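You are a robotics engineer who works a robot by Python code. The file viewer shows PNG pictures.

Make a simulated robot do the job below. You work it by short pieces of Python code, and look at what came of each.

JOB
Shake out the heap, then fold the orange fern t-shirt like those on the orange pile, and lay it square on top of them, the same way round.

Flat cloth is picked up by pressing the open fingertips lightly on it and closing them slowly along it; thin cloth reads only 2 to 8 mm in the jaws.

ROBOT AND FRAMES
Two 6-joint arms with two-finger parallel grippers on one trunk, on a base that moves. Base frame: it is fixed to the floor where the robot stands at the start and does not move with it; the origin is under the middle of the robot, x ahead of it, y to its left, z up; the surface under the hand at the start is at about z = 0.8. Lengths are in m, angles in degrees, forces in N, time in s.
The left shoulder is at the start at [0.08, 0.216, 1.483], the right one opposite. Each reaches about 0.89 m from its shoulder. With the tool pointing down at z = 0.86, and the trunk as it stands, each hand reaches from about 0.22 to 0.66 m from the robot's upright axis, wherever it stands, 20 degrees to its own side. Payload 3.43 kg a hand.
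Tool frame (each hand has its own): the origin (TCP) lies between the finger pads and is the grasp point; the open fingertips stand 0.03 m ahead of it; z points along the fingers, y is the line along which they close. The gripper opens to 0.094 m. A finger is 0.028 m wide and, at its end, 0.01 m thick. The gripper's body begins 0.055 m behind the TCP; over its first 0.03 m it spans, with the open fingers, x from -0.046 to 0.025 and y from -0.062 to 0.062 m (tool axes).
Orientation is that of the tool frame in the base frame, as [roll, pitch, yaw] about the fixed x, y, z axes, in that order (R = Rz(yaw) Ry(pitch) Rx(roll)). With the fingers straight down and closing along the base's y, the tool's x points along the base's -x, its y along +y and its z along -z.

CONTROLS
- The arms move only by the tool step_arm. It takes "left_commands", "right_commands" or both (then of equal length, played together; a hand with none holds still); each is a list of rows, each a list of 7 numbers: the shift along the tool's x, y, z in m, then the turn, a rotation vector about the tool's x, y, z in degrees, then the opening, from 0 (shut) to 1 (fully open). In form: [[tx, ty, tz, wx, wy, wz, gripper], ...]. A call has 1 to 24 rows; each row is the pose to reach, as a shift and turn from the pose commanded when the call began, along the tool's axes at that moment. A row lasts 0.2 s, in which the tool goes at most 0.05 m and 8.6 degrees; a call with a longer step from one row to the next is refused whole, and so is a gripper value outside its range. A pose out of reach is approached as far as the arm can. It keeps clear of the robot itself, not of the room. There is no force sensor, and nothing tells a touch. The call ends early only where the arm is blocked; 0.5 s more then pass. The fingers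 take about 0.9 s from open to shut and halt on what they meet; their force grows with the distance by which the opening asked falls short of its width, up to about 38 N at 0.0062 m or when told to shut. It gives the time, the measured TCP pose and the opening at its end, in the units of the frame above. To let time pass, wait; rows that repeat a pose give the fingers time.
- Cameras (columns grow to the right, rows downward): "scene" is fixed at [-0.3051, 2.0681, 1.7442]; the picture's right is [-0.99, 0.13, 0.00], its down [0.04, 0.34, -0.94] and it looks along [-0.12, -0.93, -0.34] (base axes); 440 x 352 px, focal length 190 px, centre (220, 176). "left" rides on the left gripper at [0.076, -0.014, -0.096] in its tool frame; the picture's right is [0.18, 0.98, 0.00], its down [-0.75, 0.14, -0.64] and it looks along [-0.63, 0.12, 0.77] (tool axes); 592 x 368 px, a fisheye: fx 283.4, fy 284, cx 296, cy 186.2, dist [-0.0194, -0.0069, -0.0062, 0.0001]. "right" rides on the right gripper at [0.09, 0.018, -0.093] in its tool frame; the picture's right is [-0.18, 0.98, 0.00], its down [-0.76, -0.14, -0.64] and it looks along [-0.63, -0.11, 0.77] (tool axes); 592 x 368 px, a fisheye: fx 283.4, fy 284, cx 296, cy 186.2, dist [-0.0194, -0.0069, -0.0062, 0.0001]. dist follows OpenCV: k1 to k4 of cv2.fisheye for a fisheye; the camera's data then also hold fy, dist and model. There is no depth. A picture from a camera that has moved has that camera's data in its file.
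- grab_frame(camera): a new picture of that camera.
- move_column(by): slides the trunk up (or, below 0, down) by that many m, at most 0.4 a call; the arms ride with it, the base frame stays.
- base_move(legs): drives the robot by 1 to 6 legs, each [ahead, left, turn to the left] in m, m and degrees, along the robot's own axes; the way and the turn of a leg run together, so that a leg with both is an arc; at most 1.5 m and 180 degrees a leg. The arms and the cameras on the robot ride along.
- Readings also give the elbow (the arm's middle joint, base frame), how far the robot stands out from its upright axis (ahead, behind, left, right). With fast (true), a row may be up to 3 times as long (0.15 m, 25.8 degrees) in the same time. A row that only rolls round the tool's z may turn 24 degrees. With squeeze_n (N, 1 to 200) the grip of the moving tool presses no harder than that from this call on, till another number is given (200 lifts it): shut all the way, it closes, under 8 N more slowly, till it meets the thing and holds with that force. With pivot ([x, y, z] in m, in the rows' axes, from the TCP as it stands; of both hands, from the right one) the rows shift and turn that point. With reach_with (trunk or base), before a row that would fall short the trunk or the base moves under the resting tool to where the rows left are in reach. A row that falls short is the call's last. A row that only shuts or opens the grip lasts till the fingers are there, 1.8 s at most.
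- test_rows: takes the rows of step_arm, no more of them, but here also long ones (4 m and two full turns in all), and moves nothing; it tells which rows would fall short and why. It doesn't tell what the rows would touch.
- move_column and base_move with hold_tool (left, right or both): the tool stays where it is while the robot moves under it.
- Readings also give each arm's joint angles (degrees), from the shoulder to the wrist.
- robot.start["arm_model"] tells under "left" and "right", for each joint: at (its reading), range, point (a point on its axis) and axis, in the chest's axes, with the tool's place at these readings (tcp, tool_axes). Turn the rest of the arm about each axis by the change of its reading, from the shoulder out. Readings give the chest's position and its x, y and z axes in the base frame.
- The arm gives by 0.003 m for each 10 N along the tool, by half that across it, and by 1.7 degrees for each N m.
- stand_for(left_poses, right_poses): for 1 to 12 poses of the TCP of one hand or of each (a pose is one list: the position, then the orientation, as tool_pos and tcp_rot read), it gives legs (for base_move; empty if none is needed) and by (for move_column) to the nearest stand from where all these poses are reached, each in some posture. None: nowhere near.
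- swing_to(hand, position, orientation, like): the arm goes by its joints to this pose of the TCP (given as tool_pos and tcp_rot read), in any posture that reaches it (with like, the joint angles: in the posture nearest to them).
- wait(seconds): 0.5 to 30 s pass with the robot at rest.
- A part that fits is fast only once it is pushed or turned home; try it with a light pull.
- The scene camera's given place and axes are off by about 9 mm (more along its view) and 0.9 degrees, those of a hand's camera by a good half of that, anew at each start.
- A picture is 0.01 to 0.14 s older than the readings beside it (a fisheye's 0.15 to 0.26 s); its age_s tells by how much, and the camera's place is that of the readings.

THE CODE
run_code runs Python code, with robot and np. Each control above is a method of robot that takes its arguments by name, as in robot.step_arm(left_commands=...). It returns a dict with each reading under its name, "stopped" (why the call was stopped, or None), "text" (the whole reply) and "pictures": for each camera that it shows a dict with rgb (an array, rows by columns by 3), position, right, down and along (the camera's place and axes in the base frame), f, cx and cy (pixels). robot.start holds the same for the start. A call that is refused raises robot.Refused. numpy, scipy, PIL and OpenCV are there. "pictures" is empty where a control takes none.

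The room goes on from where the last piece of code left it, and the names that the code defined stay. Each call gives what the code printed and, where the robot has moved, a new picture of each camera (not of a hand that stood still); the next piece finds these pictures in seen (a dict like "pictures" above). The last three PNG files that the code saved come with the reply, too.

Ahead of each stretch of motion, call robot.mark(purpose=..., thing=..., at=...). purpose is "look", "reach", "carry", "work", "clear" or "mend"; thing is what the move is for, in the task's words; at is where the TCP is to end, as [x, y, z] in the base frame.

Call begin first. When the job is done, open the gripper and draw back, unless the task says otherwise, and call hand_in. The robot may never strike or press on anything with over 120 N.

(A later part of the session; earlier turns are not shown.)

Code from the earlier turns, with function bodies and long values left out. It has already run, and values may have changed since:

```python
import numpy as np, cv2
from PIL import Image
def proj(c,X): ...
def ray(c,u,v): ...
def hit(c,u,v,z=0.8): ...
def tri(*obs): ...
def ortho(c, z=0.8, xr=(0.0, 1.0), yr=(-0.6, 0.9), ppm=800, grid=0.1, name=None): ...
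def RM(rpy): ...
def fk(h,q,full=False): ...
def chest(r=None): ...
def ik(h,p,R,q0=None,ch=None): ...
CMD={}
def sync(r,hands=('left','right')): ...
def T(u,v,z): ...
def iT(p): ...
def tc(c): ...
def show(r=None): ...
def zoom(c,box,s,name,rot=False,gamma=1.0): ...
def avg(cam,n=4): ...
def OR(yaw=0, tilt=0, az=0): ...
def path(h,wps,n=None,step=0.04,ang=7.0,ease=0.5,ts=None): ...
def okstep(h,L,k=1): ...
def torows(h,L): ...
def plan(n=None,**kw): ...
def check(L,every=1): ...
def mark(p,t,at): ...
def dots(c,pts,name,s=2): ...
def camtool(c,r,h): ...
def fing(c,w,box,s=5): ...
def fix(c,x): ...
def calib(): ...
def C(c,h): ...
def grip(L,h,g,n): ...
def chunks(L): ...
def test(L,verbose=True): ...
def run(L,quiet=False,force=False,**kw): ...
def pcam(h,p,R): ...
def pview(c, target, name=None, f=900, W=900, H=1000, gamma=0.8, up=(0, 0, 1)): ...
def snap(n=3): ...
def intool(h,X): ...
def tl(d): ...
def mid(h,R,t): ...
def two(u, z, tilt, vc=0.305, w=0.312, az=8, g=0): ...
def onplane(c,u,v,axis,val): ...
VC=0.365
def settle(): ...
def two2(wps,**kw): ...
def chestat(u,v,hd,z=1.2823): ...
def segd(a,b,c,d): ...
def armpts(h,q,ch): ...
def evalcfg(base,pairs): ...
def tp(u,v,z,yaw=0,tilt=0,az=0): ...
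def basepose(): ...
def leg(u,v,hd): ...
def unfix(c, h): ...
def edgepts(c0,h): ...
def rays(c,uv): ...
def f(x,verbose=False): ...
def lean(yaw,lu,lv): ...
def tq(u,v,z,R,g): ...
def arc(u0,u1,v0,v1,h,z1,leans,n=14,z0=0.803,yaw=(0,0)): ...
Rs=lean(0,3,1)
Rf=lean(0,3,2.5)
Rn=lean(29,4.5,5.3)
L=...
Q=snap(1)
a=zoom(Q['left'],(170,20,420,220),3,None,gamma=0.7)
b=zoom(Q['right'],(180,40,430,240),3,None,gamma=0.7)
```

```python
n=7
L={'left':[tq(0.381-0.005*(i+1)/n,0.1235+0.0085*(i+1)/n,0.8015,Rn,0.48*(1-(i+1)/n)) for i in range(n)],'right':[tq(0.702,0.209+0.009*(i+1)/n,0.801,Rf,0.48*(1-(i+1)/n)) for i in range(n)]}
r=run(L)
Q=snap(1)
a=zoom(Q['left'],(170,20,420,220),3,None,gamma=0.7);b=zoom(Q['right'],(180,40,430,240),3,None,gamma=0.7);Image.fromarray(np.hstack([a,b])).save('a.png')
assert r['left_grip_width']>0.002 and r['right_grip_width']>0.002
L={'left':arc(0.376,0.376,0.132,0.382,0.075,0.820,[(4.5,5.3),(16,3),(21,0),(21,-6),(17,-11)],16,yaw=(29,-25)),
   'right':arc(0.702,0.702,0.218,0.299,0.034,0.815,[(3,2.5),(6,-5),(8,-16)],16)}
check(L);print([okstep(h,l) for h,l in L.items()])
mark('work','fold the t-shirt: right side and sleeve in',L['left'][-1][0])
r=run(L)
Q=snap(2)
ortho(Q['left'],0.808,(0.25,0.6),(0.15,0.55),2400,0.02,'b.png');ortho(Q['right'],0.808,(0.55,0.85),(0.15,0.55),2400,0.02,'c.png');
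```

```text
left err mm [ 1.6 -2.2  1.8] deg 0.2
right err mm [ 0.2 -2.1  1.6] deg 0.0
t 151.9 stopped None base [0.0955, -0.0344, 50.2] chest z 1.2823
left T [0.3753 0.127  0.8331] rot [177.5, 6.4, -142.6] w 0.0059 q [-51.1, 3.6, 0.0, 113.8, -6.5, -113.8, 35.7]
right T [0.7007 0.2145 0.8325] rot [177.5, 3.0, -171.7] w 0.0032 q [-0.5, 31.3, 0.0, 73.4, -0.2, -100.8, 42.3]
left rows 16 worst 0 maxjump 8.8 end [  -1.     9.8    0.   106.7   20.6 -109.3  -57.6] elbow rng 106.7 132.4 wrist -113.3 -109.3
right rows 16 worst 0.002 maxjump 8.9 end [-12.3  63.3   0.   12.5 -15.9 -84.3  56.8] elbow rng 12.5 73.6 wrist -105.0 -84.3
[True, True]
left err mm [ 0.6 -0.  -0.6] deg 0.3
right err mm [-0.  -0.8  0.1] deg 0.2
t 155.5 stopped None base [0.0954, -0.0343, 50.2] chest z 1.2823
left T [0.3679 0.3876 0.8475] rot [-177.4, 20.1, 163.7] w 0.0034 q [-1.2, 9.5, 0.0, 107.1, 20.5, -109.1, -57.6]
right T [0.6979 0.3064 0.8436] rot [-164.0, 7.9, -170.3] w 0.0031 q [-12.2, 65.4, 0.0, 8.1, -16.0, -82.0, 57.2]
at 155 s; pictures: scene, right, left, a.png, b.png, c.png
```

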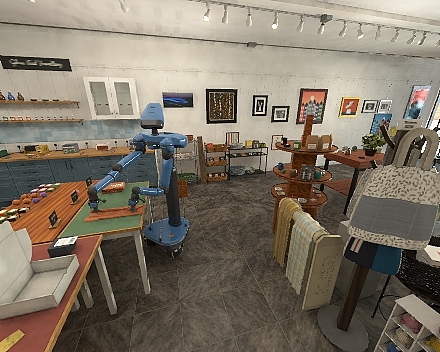

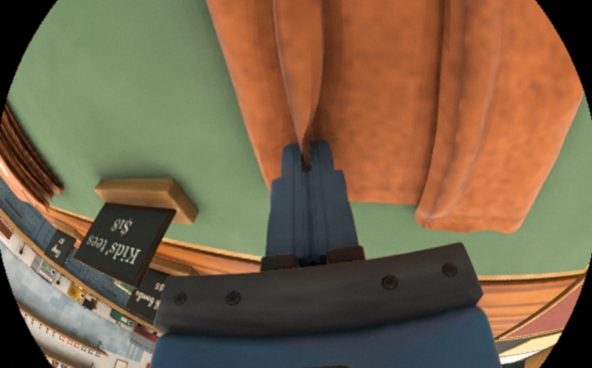

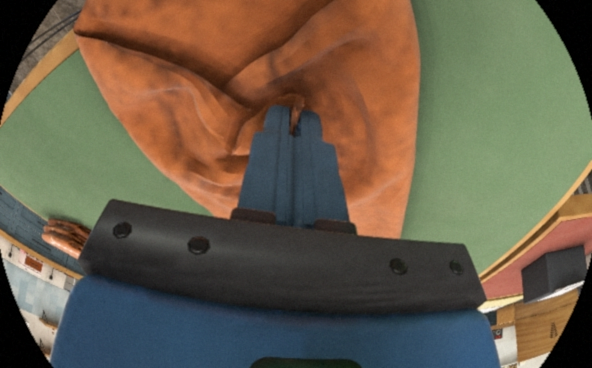

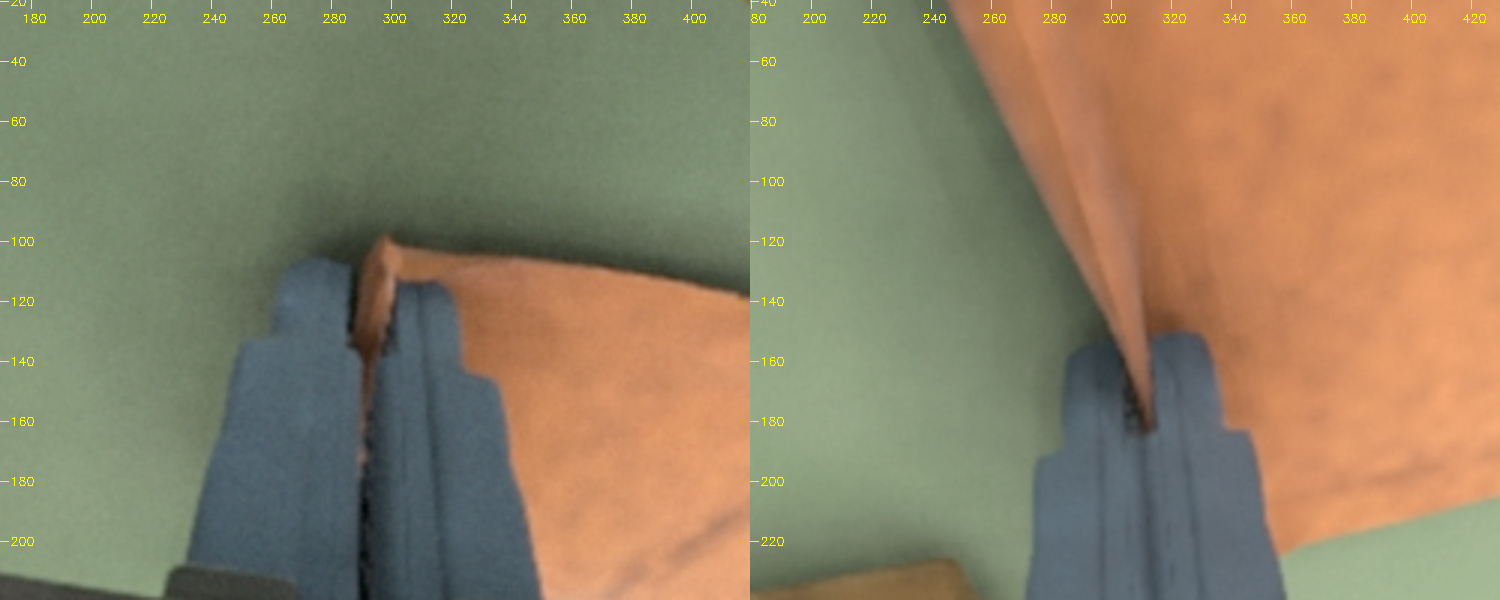

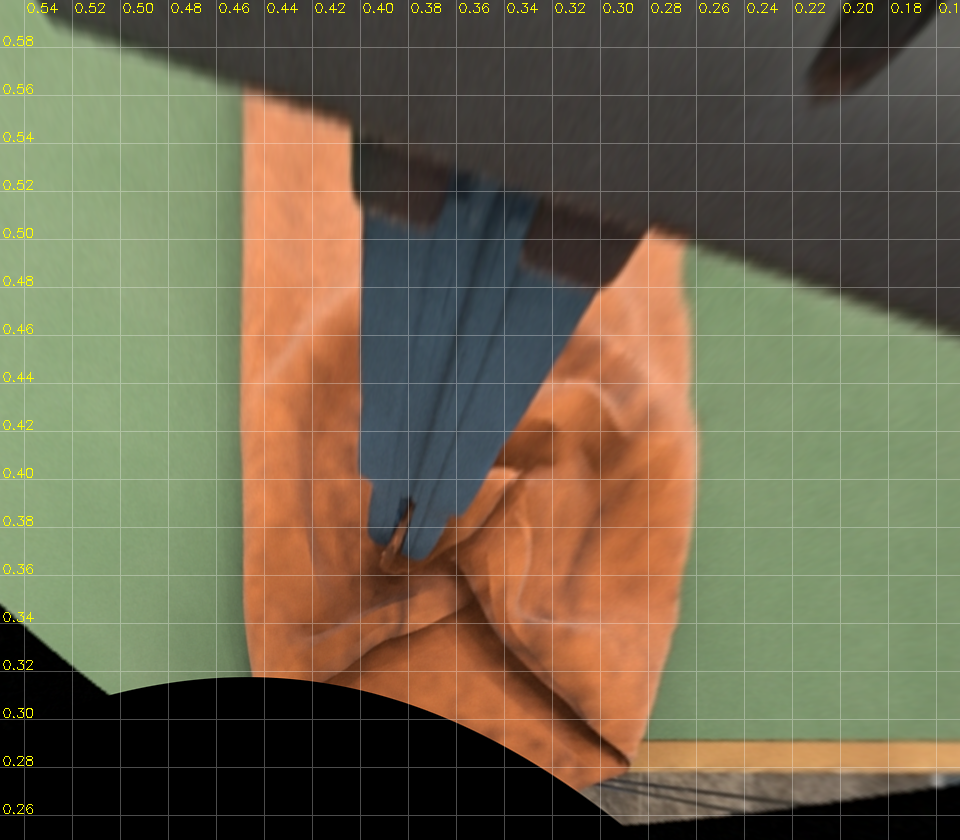

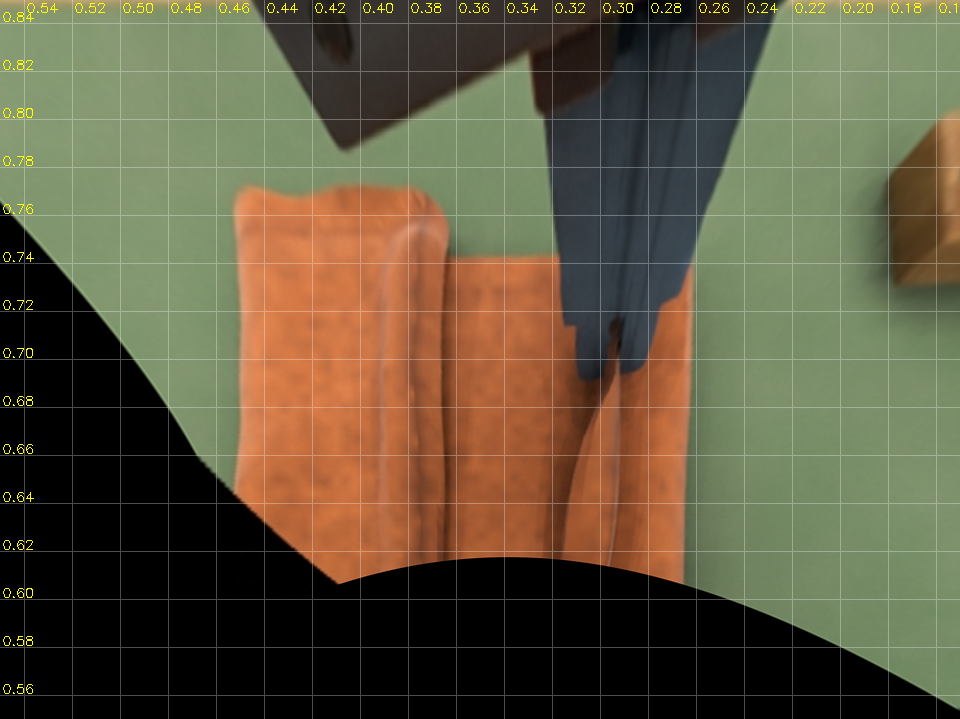

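```python
R1=lean(-25,18,-10)
L={'left':[tq(0.379,0.386,0.835,R1,0),tq(0.383,0.395,0.836,R1,0),tq(0.386,0.402,0.827,R1,0),tq(0.387,0.405,0.819,R1,0)]};check(L)
r=run(L)
Q=snap(2)
ortho(Q['left'],0.808,(0.25,0.6),(0.15,0.55),2400,0.02,'b.png')
vs=pview(Q['scene'],(0.5,VC,0.82),'c.png',f=2800,W=1100,H=600)
```

```text
left rows 4 worst 0 maxjump 2.4 end [   0.2   12.2    0.   103.2   20.4 -107.4  -59.4] elbow rng 103.2 108.8 wrist -110.5 -107.4
left err mm [ 0.7 -0.1 -0.7] deg 0.2
t 156.6 stopped None base [0.0954, -0.0343, 50.2] chest z 1.2824
left T [0.3785 0.41   0.8464] rot [-178.5, 20.5, 163.5] w 0.0034 q [0.1, 12.3, 0.0, 103.0, 20.3, -107.3, -59.6]
right T [0.6977 0.3062 0.8437] rot [-164.0, 7.9, -170.3] w 0.0031 q [-12.1, 65.4, 0.0, 8.0, -15.9, -82.0, 57.2]
at 157 s; pictures: scene, left, b.png, c.png
```

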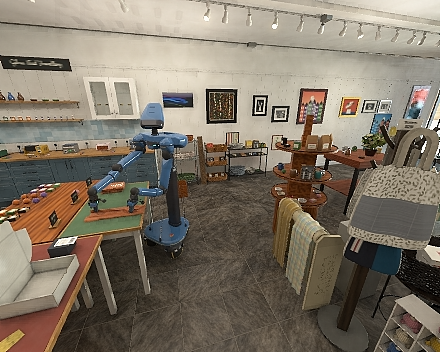

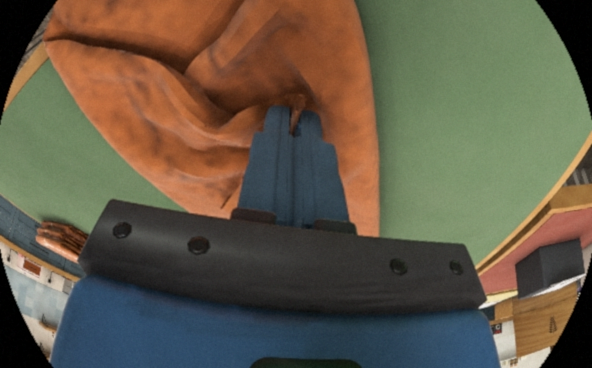

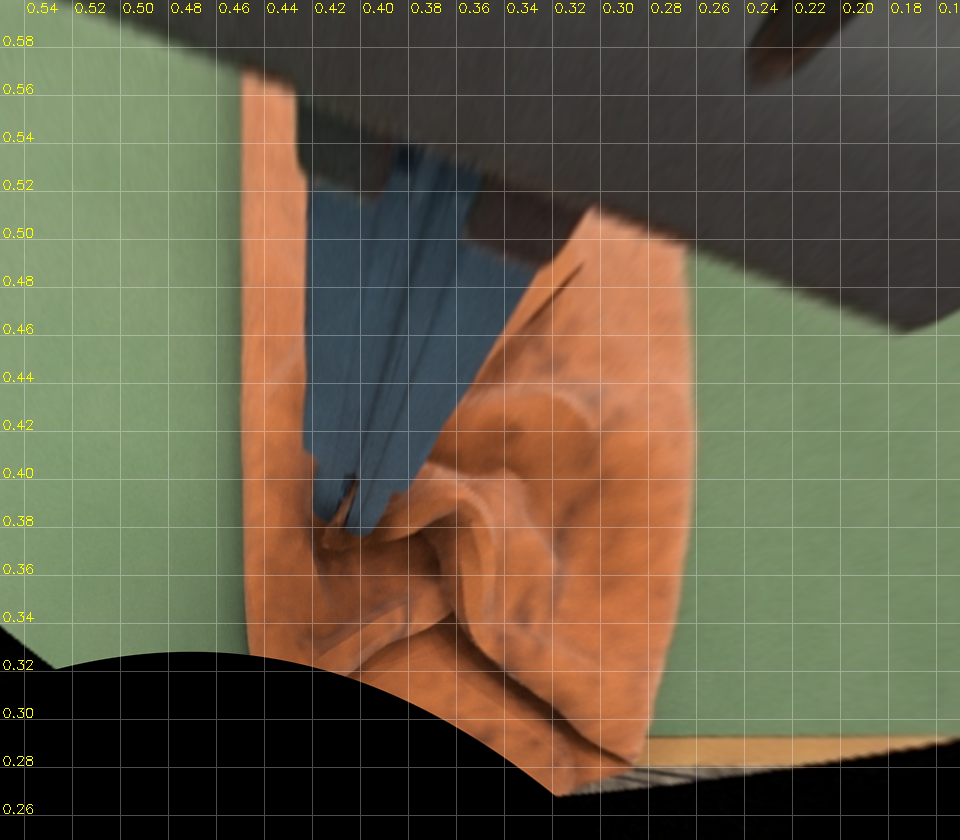

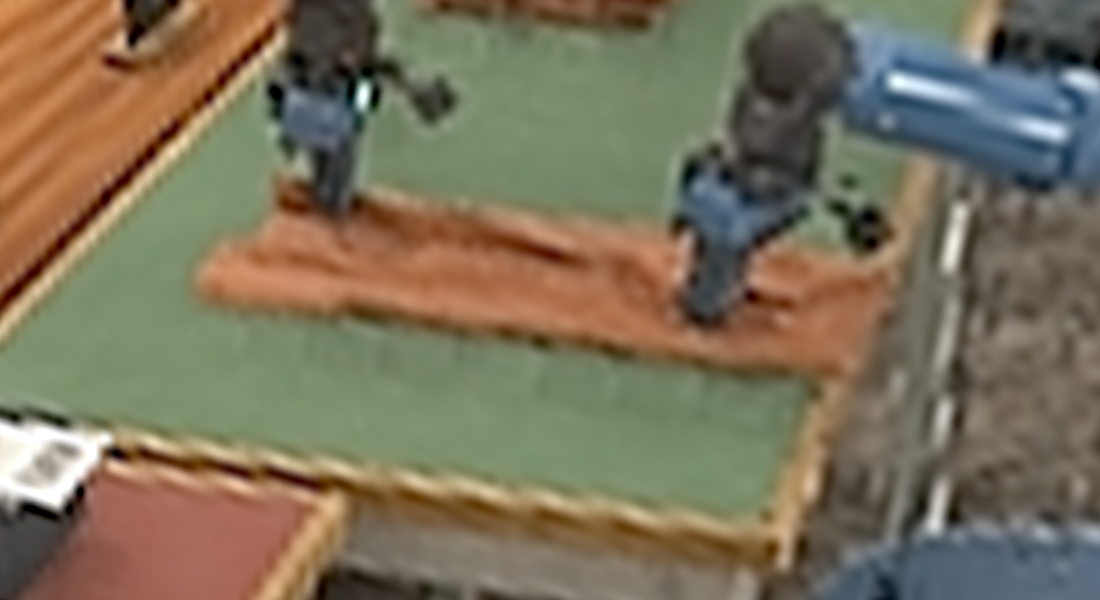

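```python
R1=lean(-32,18,-10)
L={'left':[tq(0.393,0.407,0.827,lean(-28,18,-10),0),tq(0.403,0.409,0.828,R1,0),tq(0.411,0.410,0.823,R1,0),tq(0.413,0.410,0.818,R1,0)]};check(L)
r=run(L)
Q=snap(2)
ortho(Q['left'],0.808,(0.25,0.6),(0.15,0.55),2400,0.02,'b.png');
```

```text
left rows 4 worst 0 maxjump 3.5 end [  -1.6   15.6    0.    98.2   19.9 -105.3  -65.4] elbow rng 98.2 102.9 wrist -108.2 -105.3
left err mm [ 0.6 -0.1 -0.5] deg 0.1
t 157.7 stopped None base [0.0954, -0.0343, 50.2] chest z 1.2824
left T [0.4044 0.415  0.8456] rot [178.9, 20.6, 156.1] w 0.0034 q [-1.6, 15.6, 0.0, 98.2, 20.0, -105.3, -65.5]
right T [0.6977 0.3063 0.8437] rot [-164.0, 7.9, -170.3] w 0.0031 q [-12.1, 65.4, 0.0, 7.9, -15.9, -82.0, 57.2]
at 158 s; pictures: scene, left, b.png
```

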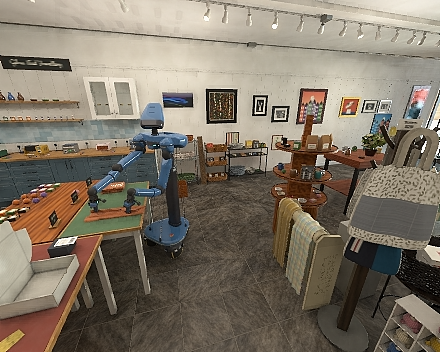

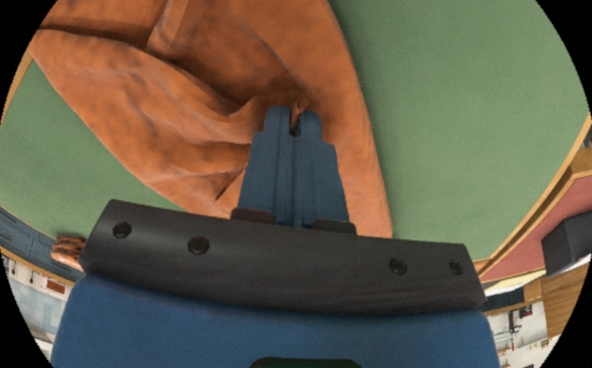

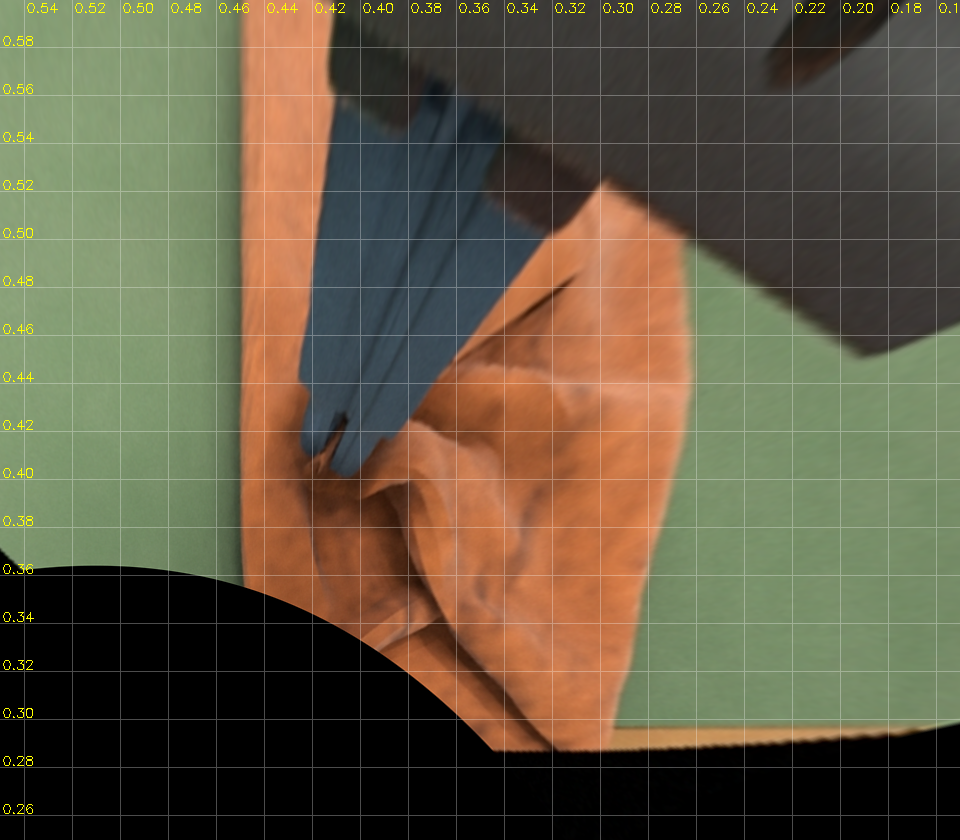

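```python
mark('clear','t-shirt (right flap)',T(0.35,0.35,0.89))
pl,Rl=CMD['left'];pr,Rr=CMD['right']
L={'left':[(pl,Rl,0.3)],'right':[(pr,Rr,0.3)]}
L2=plan(left=[tq(0.416,0.418,0.84,lean(-30,18,-8),0.3),tq(0.35,0.345,0.87,lean(-10,18,0),0.12)],right=[tq(0.70,0.315,0.835,lean(0,9,-6),0.3),tq(0.66,0.30,0.91,lean(0,12,6),0.48)],step=0.025)
for h in L: L[h]+=[(p,R,0.3 if i<3 else g) for i,(p,R,g) in enumerate(L2[h])]
check(L)
r=run(L)
Q=snap(2);Qi=Q
ortho(Q['left'],0.81,(0.25,0.65),(0.15,0.55),2400,0.02,'b.png');ortho(Q['right'],0.808,(0.55,0.85),(0.15,0.55),2400,0.02,'c.png');
```

```text
left rows 7 worst 0 maxjump 7.1 end [  -8.5    2.8    0.   126.2   10.6 -113.4  -37.7] elbow rng 98.2 126.2 wrist -113.4 -105.3
right rows 7 worst 0.0009 maxjump 19.6 end [ -11.7   35.8    0.    84.5   -6.4 -108.2   50.9] elbow rng 12.5 84.5 wrist -108.2 -84.4
left err mm [ 0.4 -0.5 -0.5] deg 0.3
right err mm [ 0.7 -0.3 -0.8] deg 0.2
t 164.7 stopped None base [0.0954, -0.0343, 50.2] chest z 1.2826
left T [0.3411 0.3445 0.898 ] rot [176.5, 17.9, 177.7] w 0.0115 q [-8.7, 2.5, 0.0, 126.5, 10.6, -113.1, -37.8]
right T [0.6544 0.2966 0.9384] rot [173.7, 11.9, -172.3] w 0.0451 q [-11.6, 35.6, 0.0, 84.8, -6.2, -108.2, 50.9]
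at 165 s; pictures: scene, right, left, b.png, c.png
```

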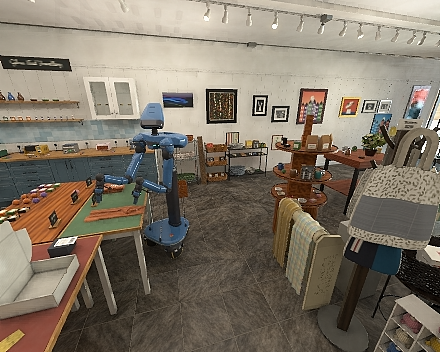

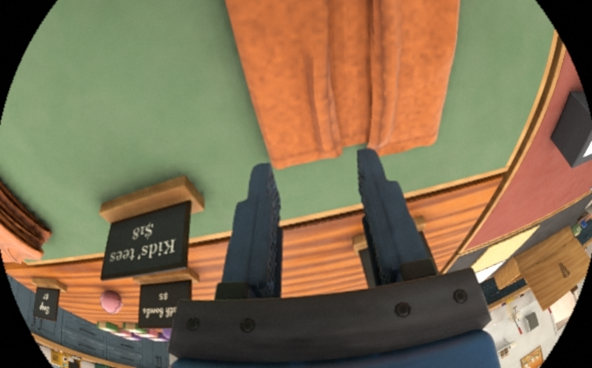

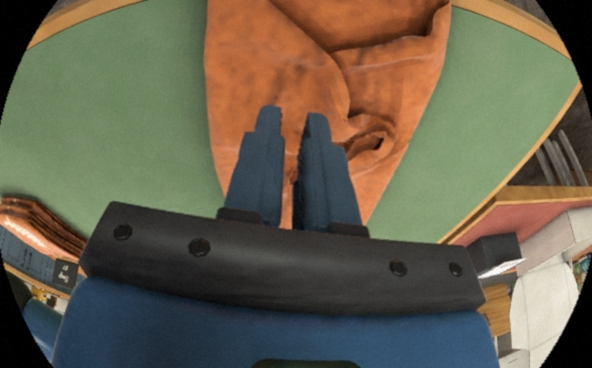

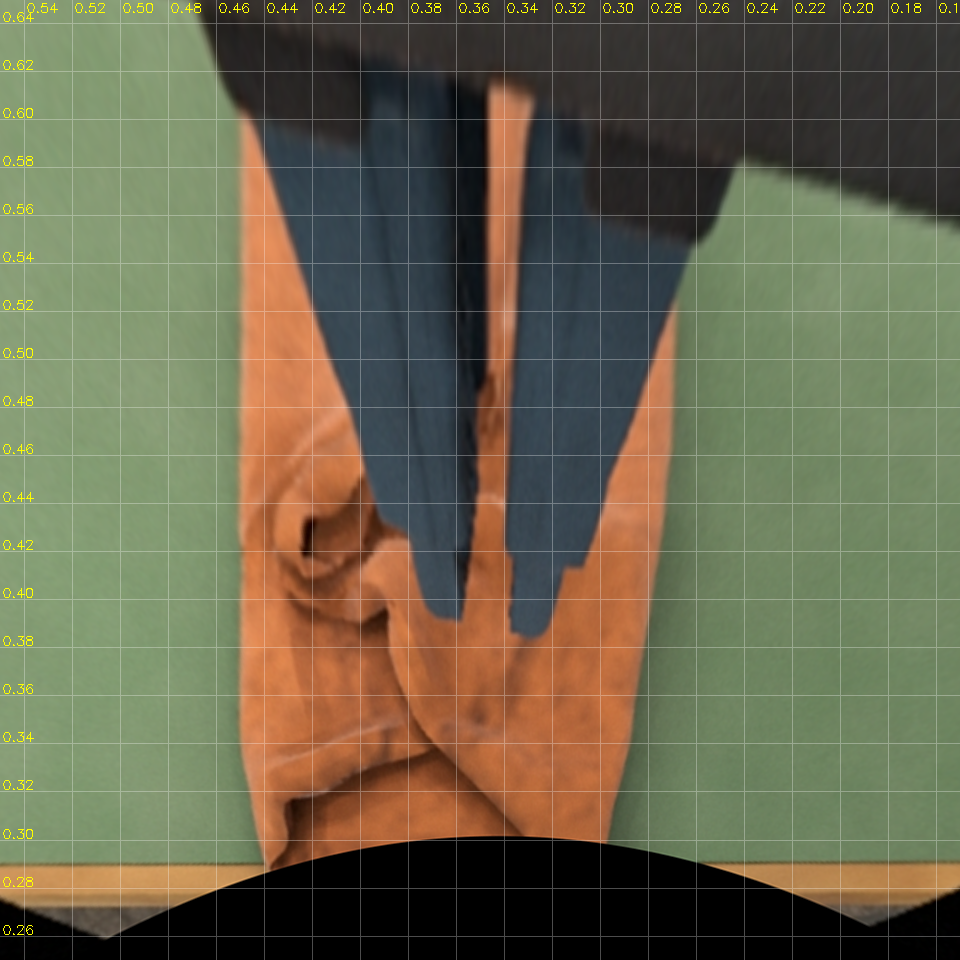

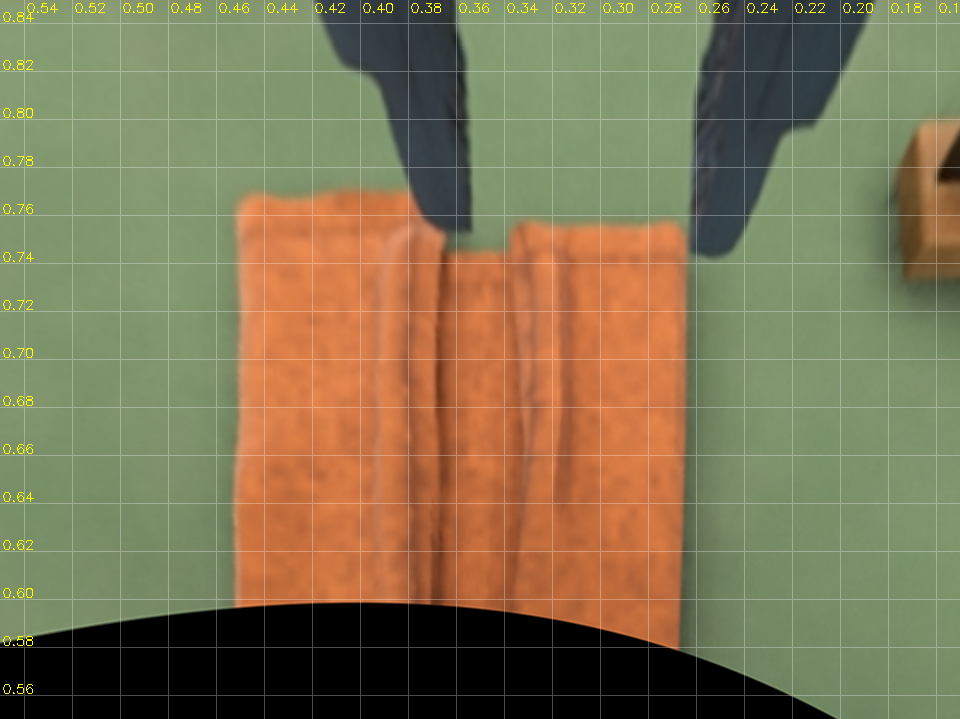

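```python
Rs=lean(0,7,2)
L=plan(left=[tq(0.343,0.349,0.83,lean(-2,12,2),0.08),tq(0.342,0.35,0.807,Rs,0.08)],step=0.02,ease=0.8)
L['left']+=[tq(0.342-0.010*t,0.35-0.052*t,0.807,lean(0,7+2*t,2),0.08) for t in np.linspace(0,1,7)[1:]]
check(L);print(okstep('left',L['left']))
mark('mend','t-shirt: roll the right fold back to its line',T(0.332,0.298,0.837))
r=run(L)
Q=snap(2)
ortho(Q['left'],0.808,(0.24,0.54),(0.15,0.55),2600,0.02,'b.png');
```

```text
left rows 10 worst 0 maxjump 4.1 end [ -18.8   -3.1    0.   121.8    1.8 -109.6  -22.2] elbow rng 115.2 125.0 wrist -112.7 -109.6
True
left err mm [ 0.6 -0.3  0.1] deg 0.1
t 167.2 stopped None base [0.0954, -0.0343, 50.2] chest z 1.2826
left T [0.328  0.2967 0.8367] rot [178.1, 9.0, -171.8] w 0.0068 q [-18.8, -2.9, 0.0, 121.7, 1.9, -109.7, -22.2]
right T [0.6541 0.2961 0.939 ] rot [173.7, 11.9, -172.3] w 0.0451 q [-11.6, 35.7, 0.0, 84.7, -6.2, -108.2, 50.8]
at 167 s; pictures: scene, left, b.png
```

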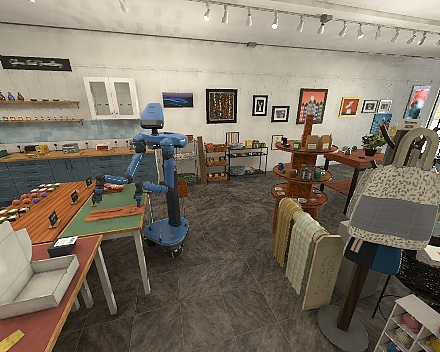

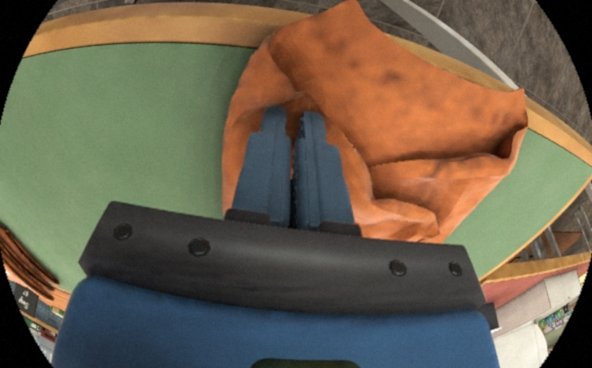

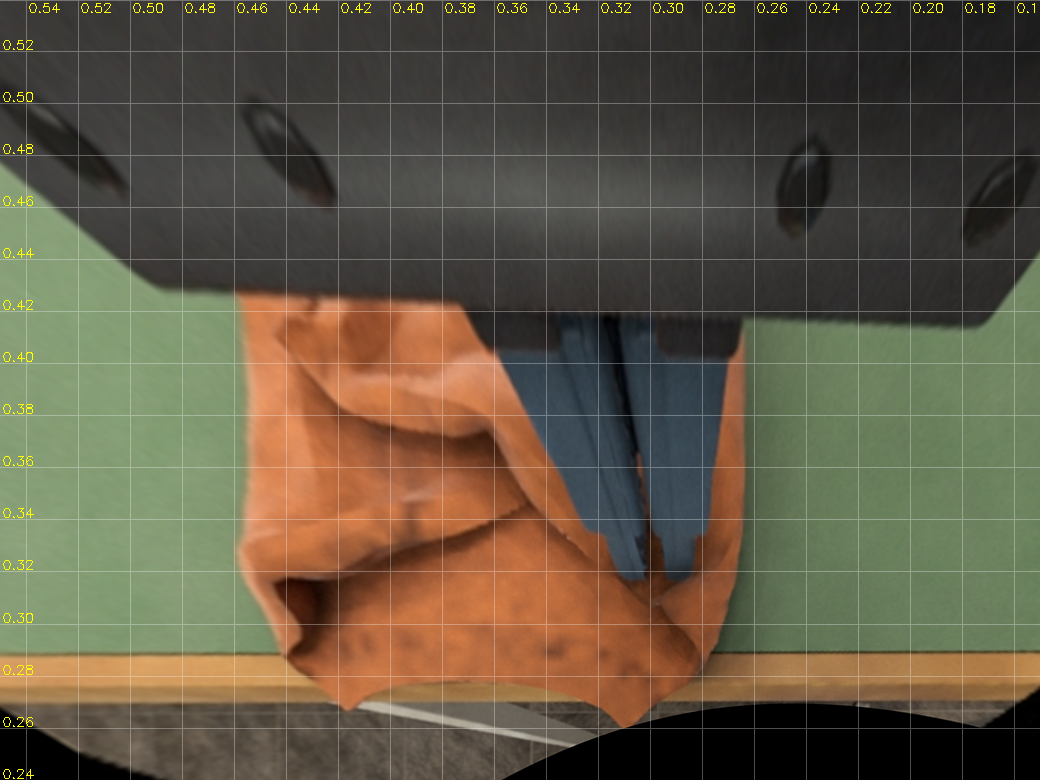

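```python
mark('reach','t-shirt: both corners of the folded hem',T(0.745,0.43,0.83))
L=plan(left=[tq(0.335,0.298,0.84,lean(0,14,2),0.1),tq(0.36,0.30,0.905,lean(-8,22,8),0.5)],step=0.025);check(L)
r=run(L)
Q=snap(2);Qj=Q
ortho(Q['left'],0.81,(0.25,0.65),(0.15,0.55),2400,0.02,'a.png')
r=robot.base_move(legs=[leg(0.025,0.33,0)]);settle();show();print(basepose())
Q=snap(2);Qk=Q
ortho(Q['left'],0.81,(0.25,0.85),(0.15,0.55),1600,0.02,'b.png');ortho(Q['right'],0.808,(0.55,0.85),(0.15,0.55),2400,0.02,'c.png');
```

```text
left rows 5 worst 0 maxjump 4.0 end [ -21.    -0.2    0.   135.6    0.4 -112.   -28.6] elbow rng 124.6 135.6 wrist -112.0 -110.2
left err mm [ 0.6 -0.1 -0.3] deg 0.0
t 168.5 stopped None base [0.0954, -0.0343, 50.2] chest z 1.2826
left T [0.3494 0.2958 0.9322] rot [168.5, 20.5, 178.3] w 0.0473 q [-21.2, -0.1, 0.0, 135.6, 0.2, -112.1, -28.5]
right T [0.6542 0.2962 0.9389] rot [173.7, 11.9, -172.3] w 0.0451 q [-11.6, 35.7, 0.0, 84.7, -6.2, -108.2, 50.8]
t 171.6 stopped None base [-0.0228, 0.3337, 7.9] chest z 1.2826
left T [0.4479 0.4105 0.9322] rot [168.4, 20.4, 136.0] w 0.0473 q [-21.3, -0.2, 0.0, 135.6, 0.1, -112.1, -28.5]
right T [0.6742 0.2059 0.939 ] rot [173.7, 11.9, 145.4] w 0.0451 q [-11.6, 35.7, 0.0, 84.7, -6.2, -108.2, 50.9]
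(np.float64(0.0262), np.float64(0.3335), -0.5)
at 172 s; pictures: scene, right, left, a.png, b.png, c.png
```

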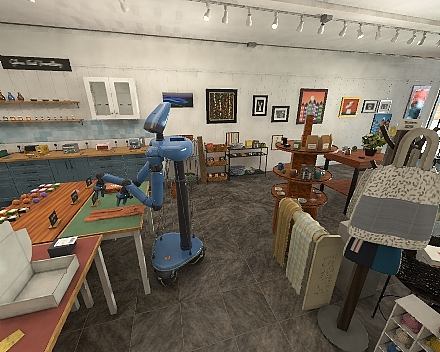

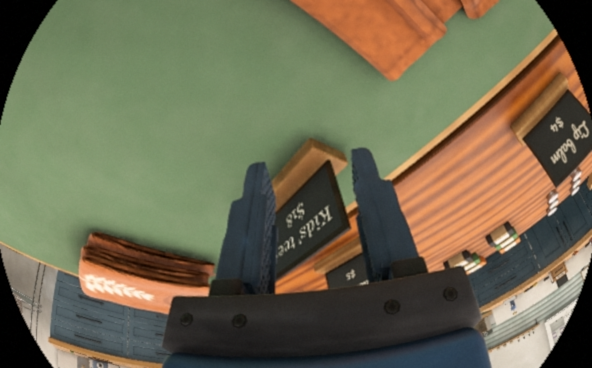

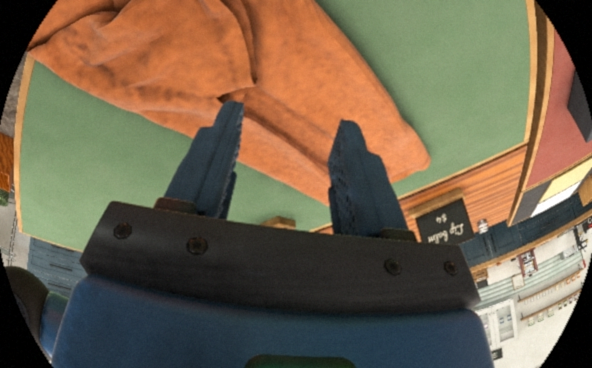

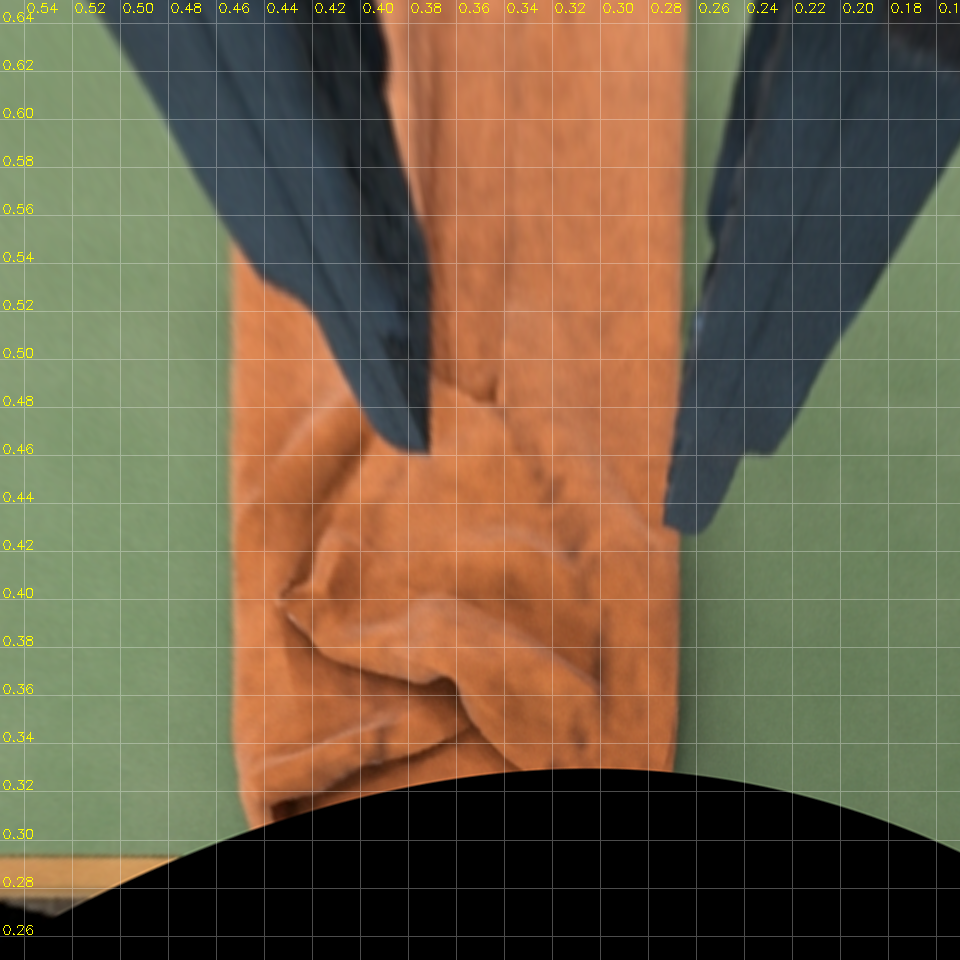

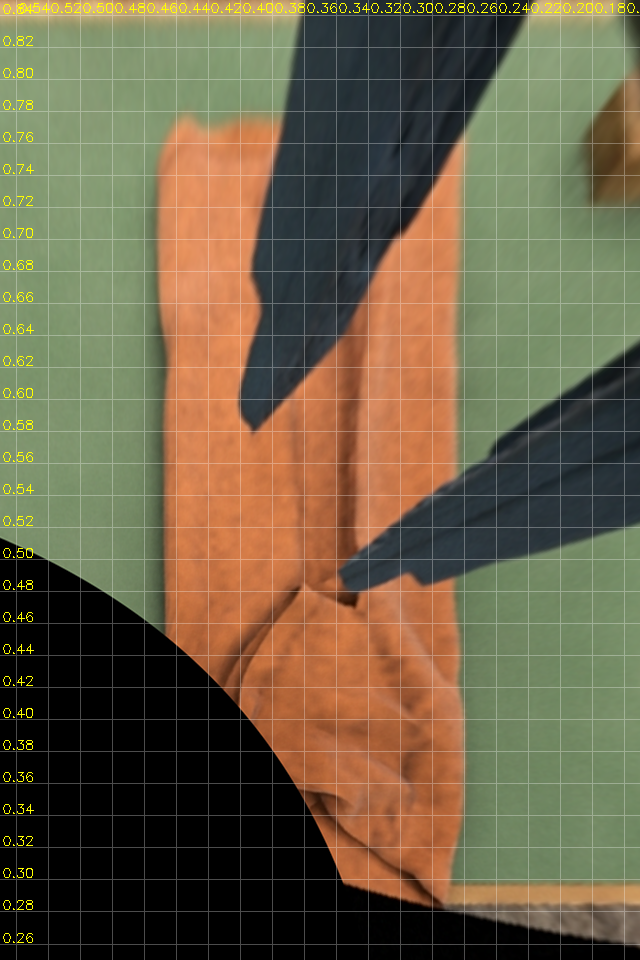

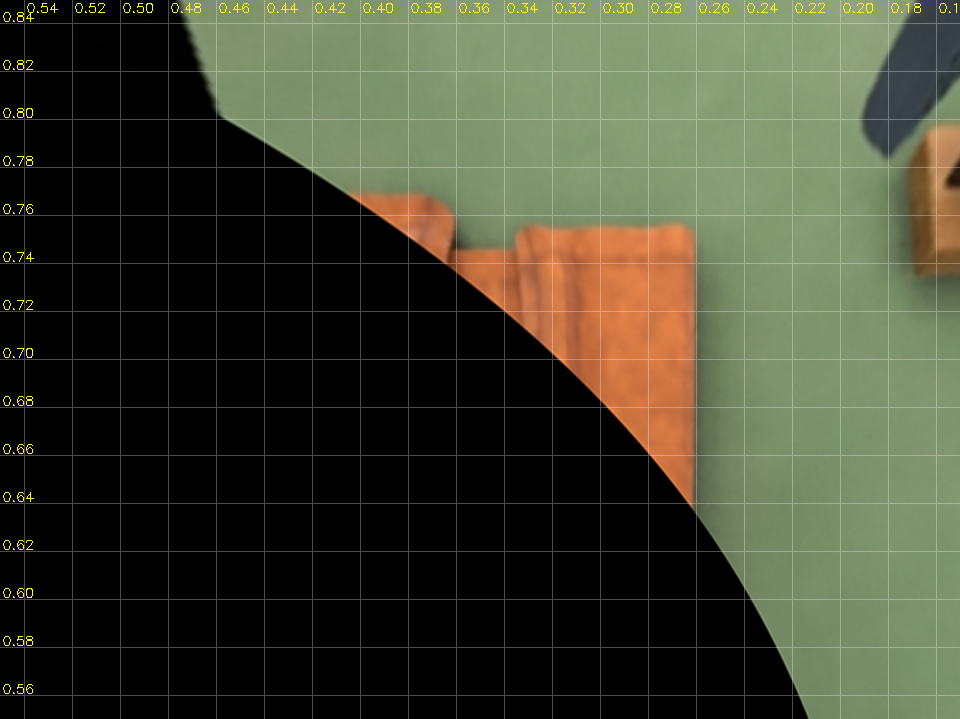

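```python
r=robot.base_move(legs=[leg(0.072,0.32,0)]);settle();print(basepose())
RLh=lean(-90,-4,-2);RRh=lean(90,-4,2)
L=plan(left=[tq(0.742,0.431,0.85,lean(-90,3,-2),0.52)],right=[tq(0.735,0.285,0.85,lean(90,3,2),0.52)]);check(L)
L2={'left':L['left']+[tq(0.746,0.431,0.803,RLh,0.52)],'right':L['right']+[tq(0.738,0.285,0.803,RRh,0.52)]};check(L2);test(L2)
```

```text
(np.float64(0.0711), np.float64(0.3208), -0.09999999999999964)
left rows 22 worst 0 maxjump 4.2 end [  -9.3   41.7    0.    63.6    1.5 -102.   -80.3] elbow rng 63.6 134.3 wrist -113.1 -102.0
right rows 22 worst 0 maxjump 7.1 end [-17.   44.2   0.   59.    1.  -99.7 -72.8] elbow rng 59.0 84.4 wrist -107.8 -99.7
left rows 23 worst 0 maxjump 23.3 end [ -8.8  49.5   0.   40.3   2.6 -93.4 -81.1] elbow rng 40.3 134.3 wrist -113.1 -93.4
right rows 23 worst 0 maxjump 26.1 end [-16.2  53.3   0.   32.9   3.  -89.5 -74. ] elbow rng 32.9 84.4 wrist -107.8 -89.5
every row is in reach
at 174 s; pictures: scene, right, left
```

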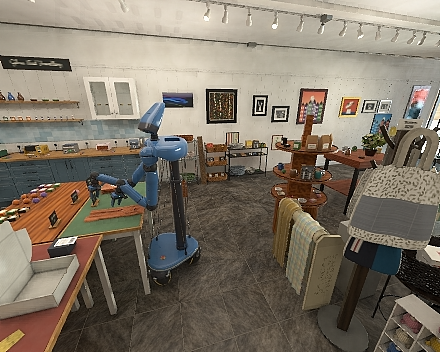

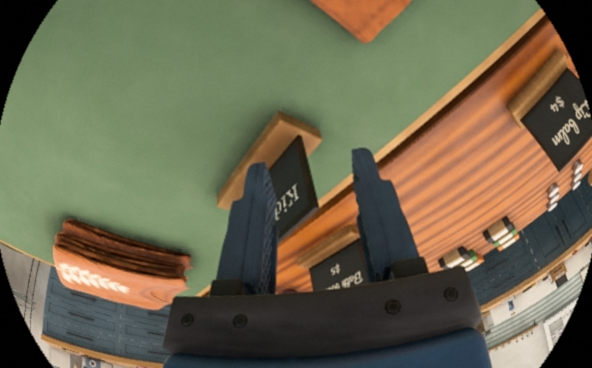

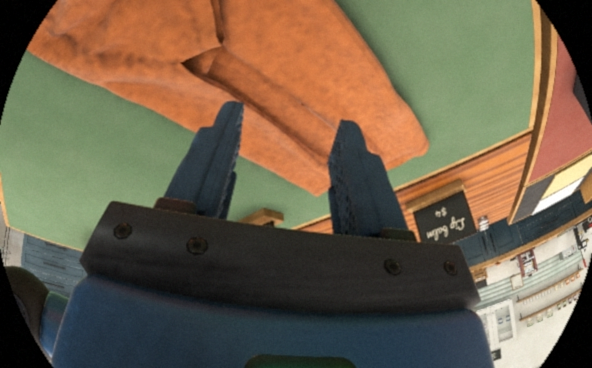

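```python
r=run(L)
Q=snap(2)
a=ortho(Q['left'],0.808,(0.64,0.82),(0.3,0.5),3000,0.02);b=ortho(Q['right'],0.808,(0.64,0.82),(0.2,0.4),3000,0.02);Image.fromarray(np.hstack([a,b])).save('a.png')
```

```text
left err mm [-0.8  0.4  0.5] deg 0.3
right err mm [-0.9 -0.   0.5] deg 0.2
t 178.6 stopped None base [0.0236, 0.3277, 8.3] chest z 1.2826
left T [0.7396 0.4325 0.8804] rot [177.2, 2.2, 98.4] w 0.0482 q [-9.1, 41.7, 0.0, 63.6, 1.8, -102.2, -80.3]
right T [0.7325 0.2839 0.8804] rot [-176.8, 2.1, -81.6] w 0.0481 q [-17.0, 43.8, 0.0, 59.8, 1.1, -99.8, -72.7]
at 179 s; pictures: scene, right, left, a.png
```

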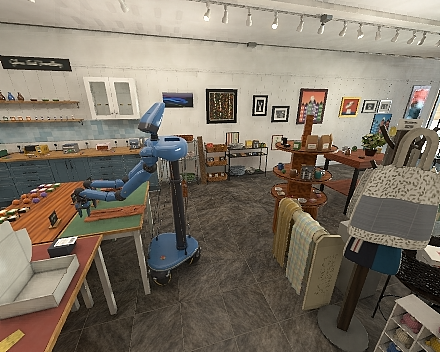

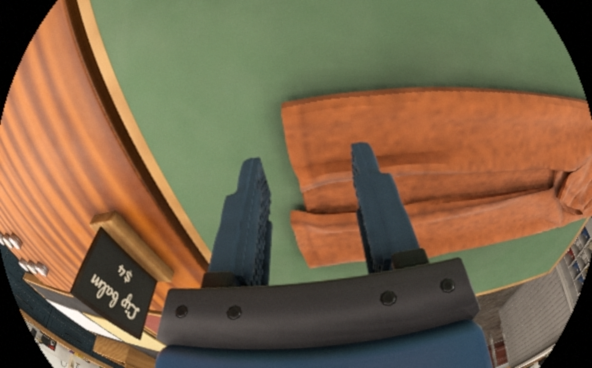

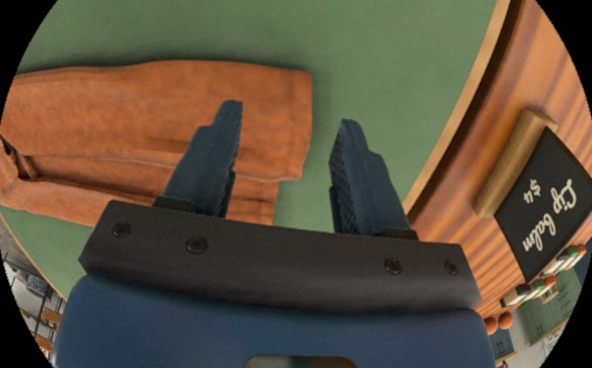

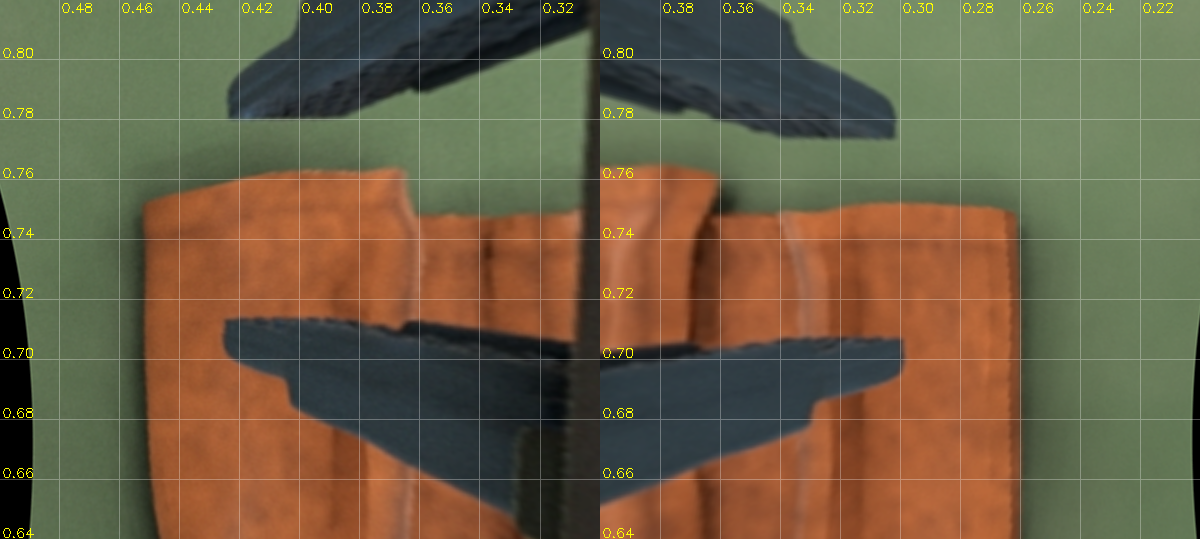

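```python
RLh=lean(-90,-4,-1);RRh=lean(90,-4,1)
L=plan(left=[tq(0.7425,0.431,0.82,RLh,0.52),tq(0.7425,0.431,0.8012,RLh,0.52)],right=[tq(0.740,0.281,0.82,RRh,0.52),tq(0.740,0.281,0.8012,RRh,0.52)],step=0.015,ease=0.9)
n=7
L['left']+=[tq(0.7425-0.017*(i+1)/n,0.431,0.8012,RLh,0.52*(1-(i+1)/n)) for i in range(n)]
L['right']+=[tq(0.740-0.016*(i+1)/n,0.281,0.8012,RRh,0.52*(1-(i+1)/n)) for i in range(n)]
check(L)
r=run(L)
Q=snap(1)
a=zoom(Q['left'],(170,20,420,220),3,None,gamma=0.7);b=zoom(Q['right'],(180,40,430,240),3,None,gamma=0.7);Image.fromarray(np.hstack([a,b])).save('a.png')
```

```text
left rows 12 worst 0 maxjump 8.4 end [ -9.5  44.    0.   50.4   1.7 -98.2 -80.3] elbow rng 41.3 60.4 wrist -101.3 -93.9
right rows 12 worst 0 maxjump 11.1 end [-16.6  48.6   0.   41.8   2.1 -93.9 -73.4] elbow rng 29.9 55.3 wrist -98.7 -88.0
left err mm [ 0.8 -0.3  2.9] deg 0.3
right err mm [1.  0.1 3.1] deg 0.5
t 181.4 stopped None base [0.0237, 0.3277, 8.3] chest z 1.2826
left T [0.7284 0.4312 0.834 ] rot [-176.1, 1.3, 98.5] w 0.0054 q [-9.4, 44.1, 0.0, 50.8, 1.9, -98.5, -80.3]
right T [0.7271 0.2806 0.8342] rot [176.4, 1.1, -81.9] w 0.0036 q [-16.6, 48.3, 0.0, 42.9, 2.0, -94.3, -73.2]
at 181 s; pictures: scene, right, left, a.png
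```

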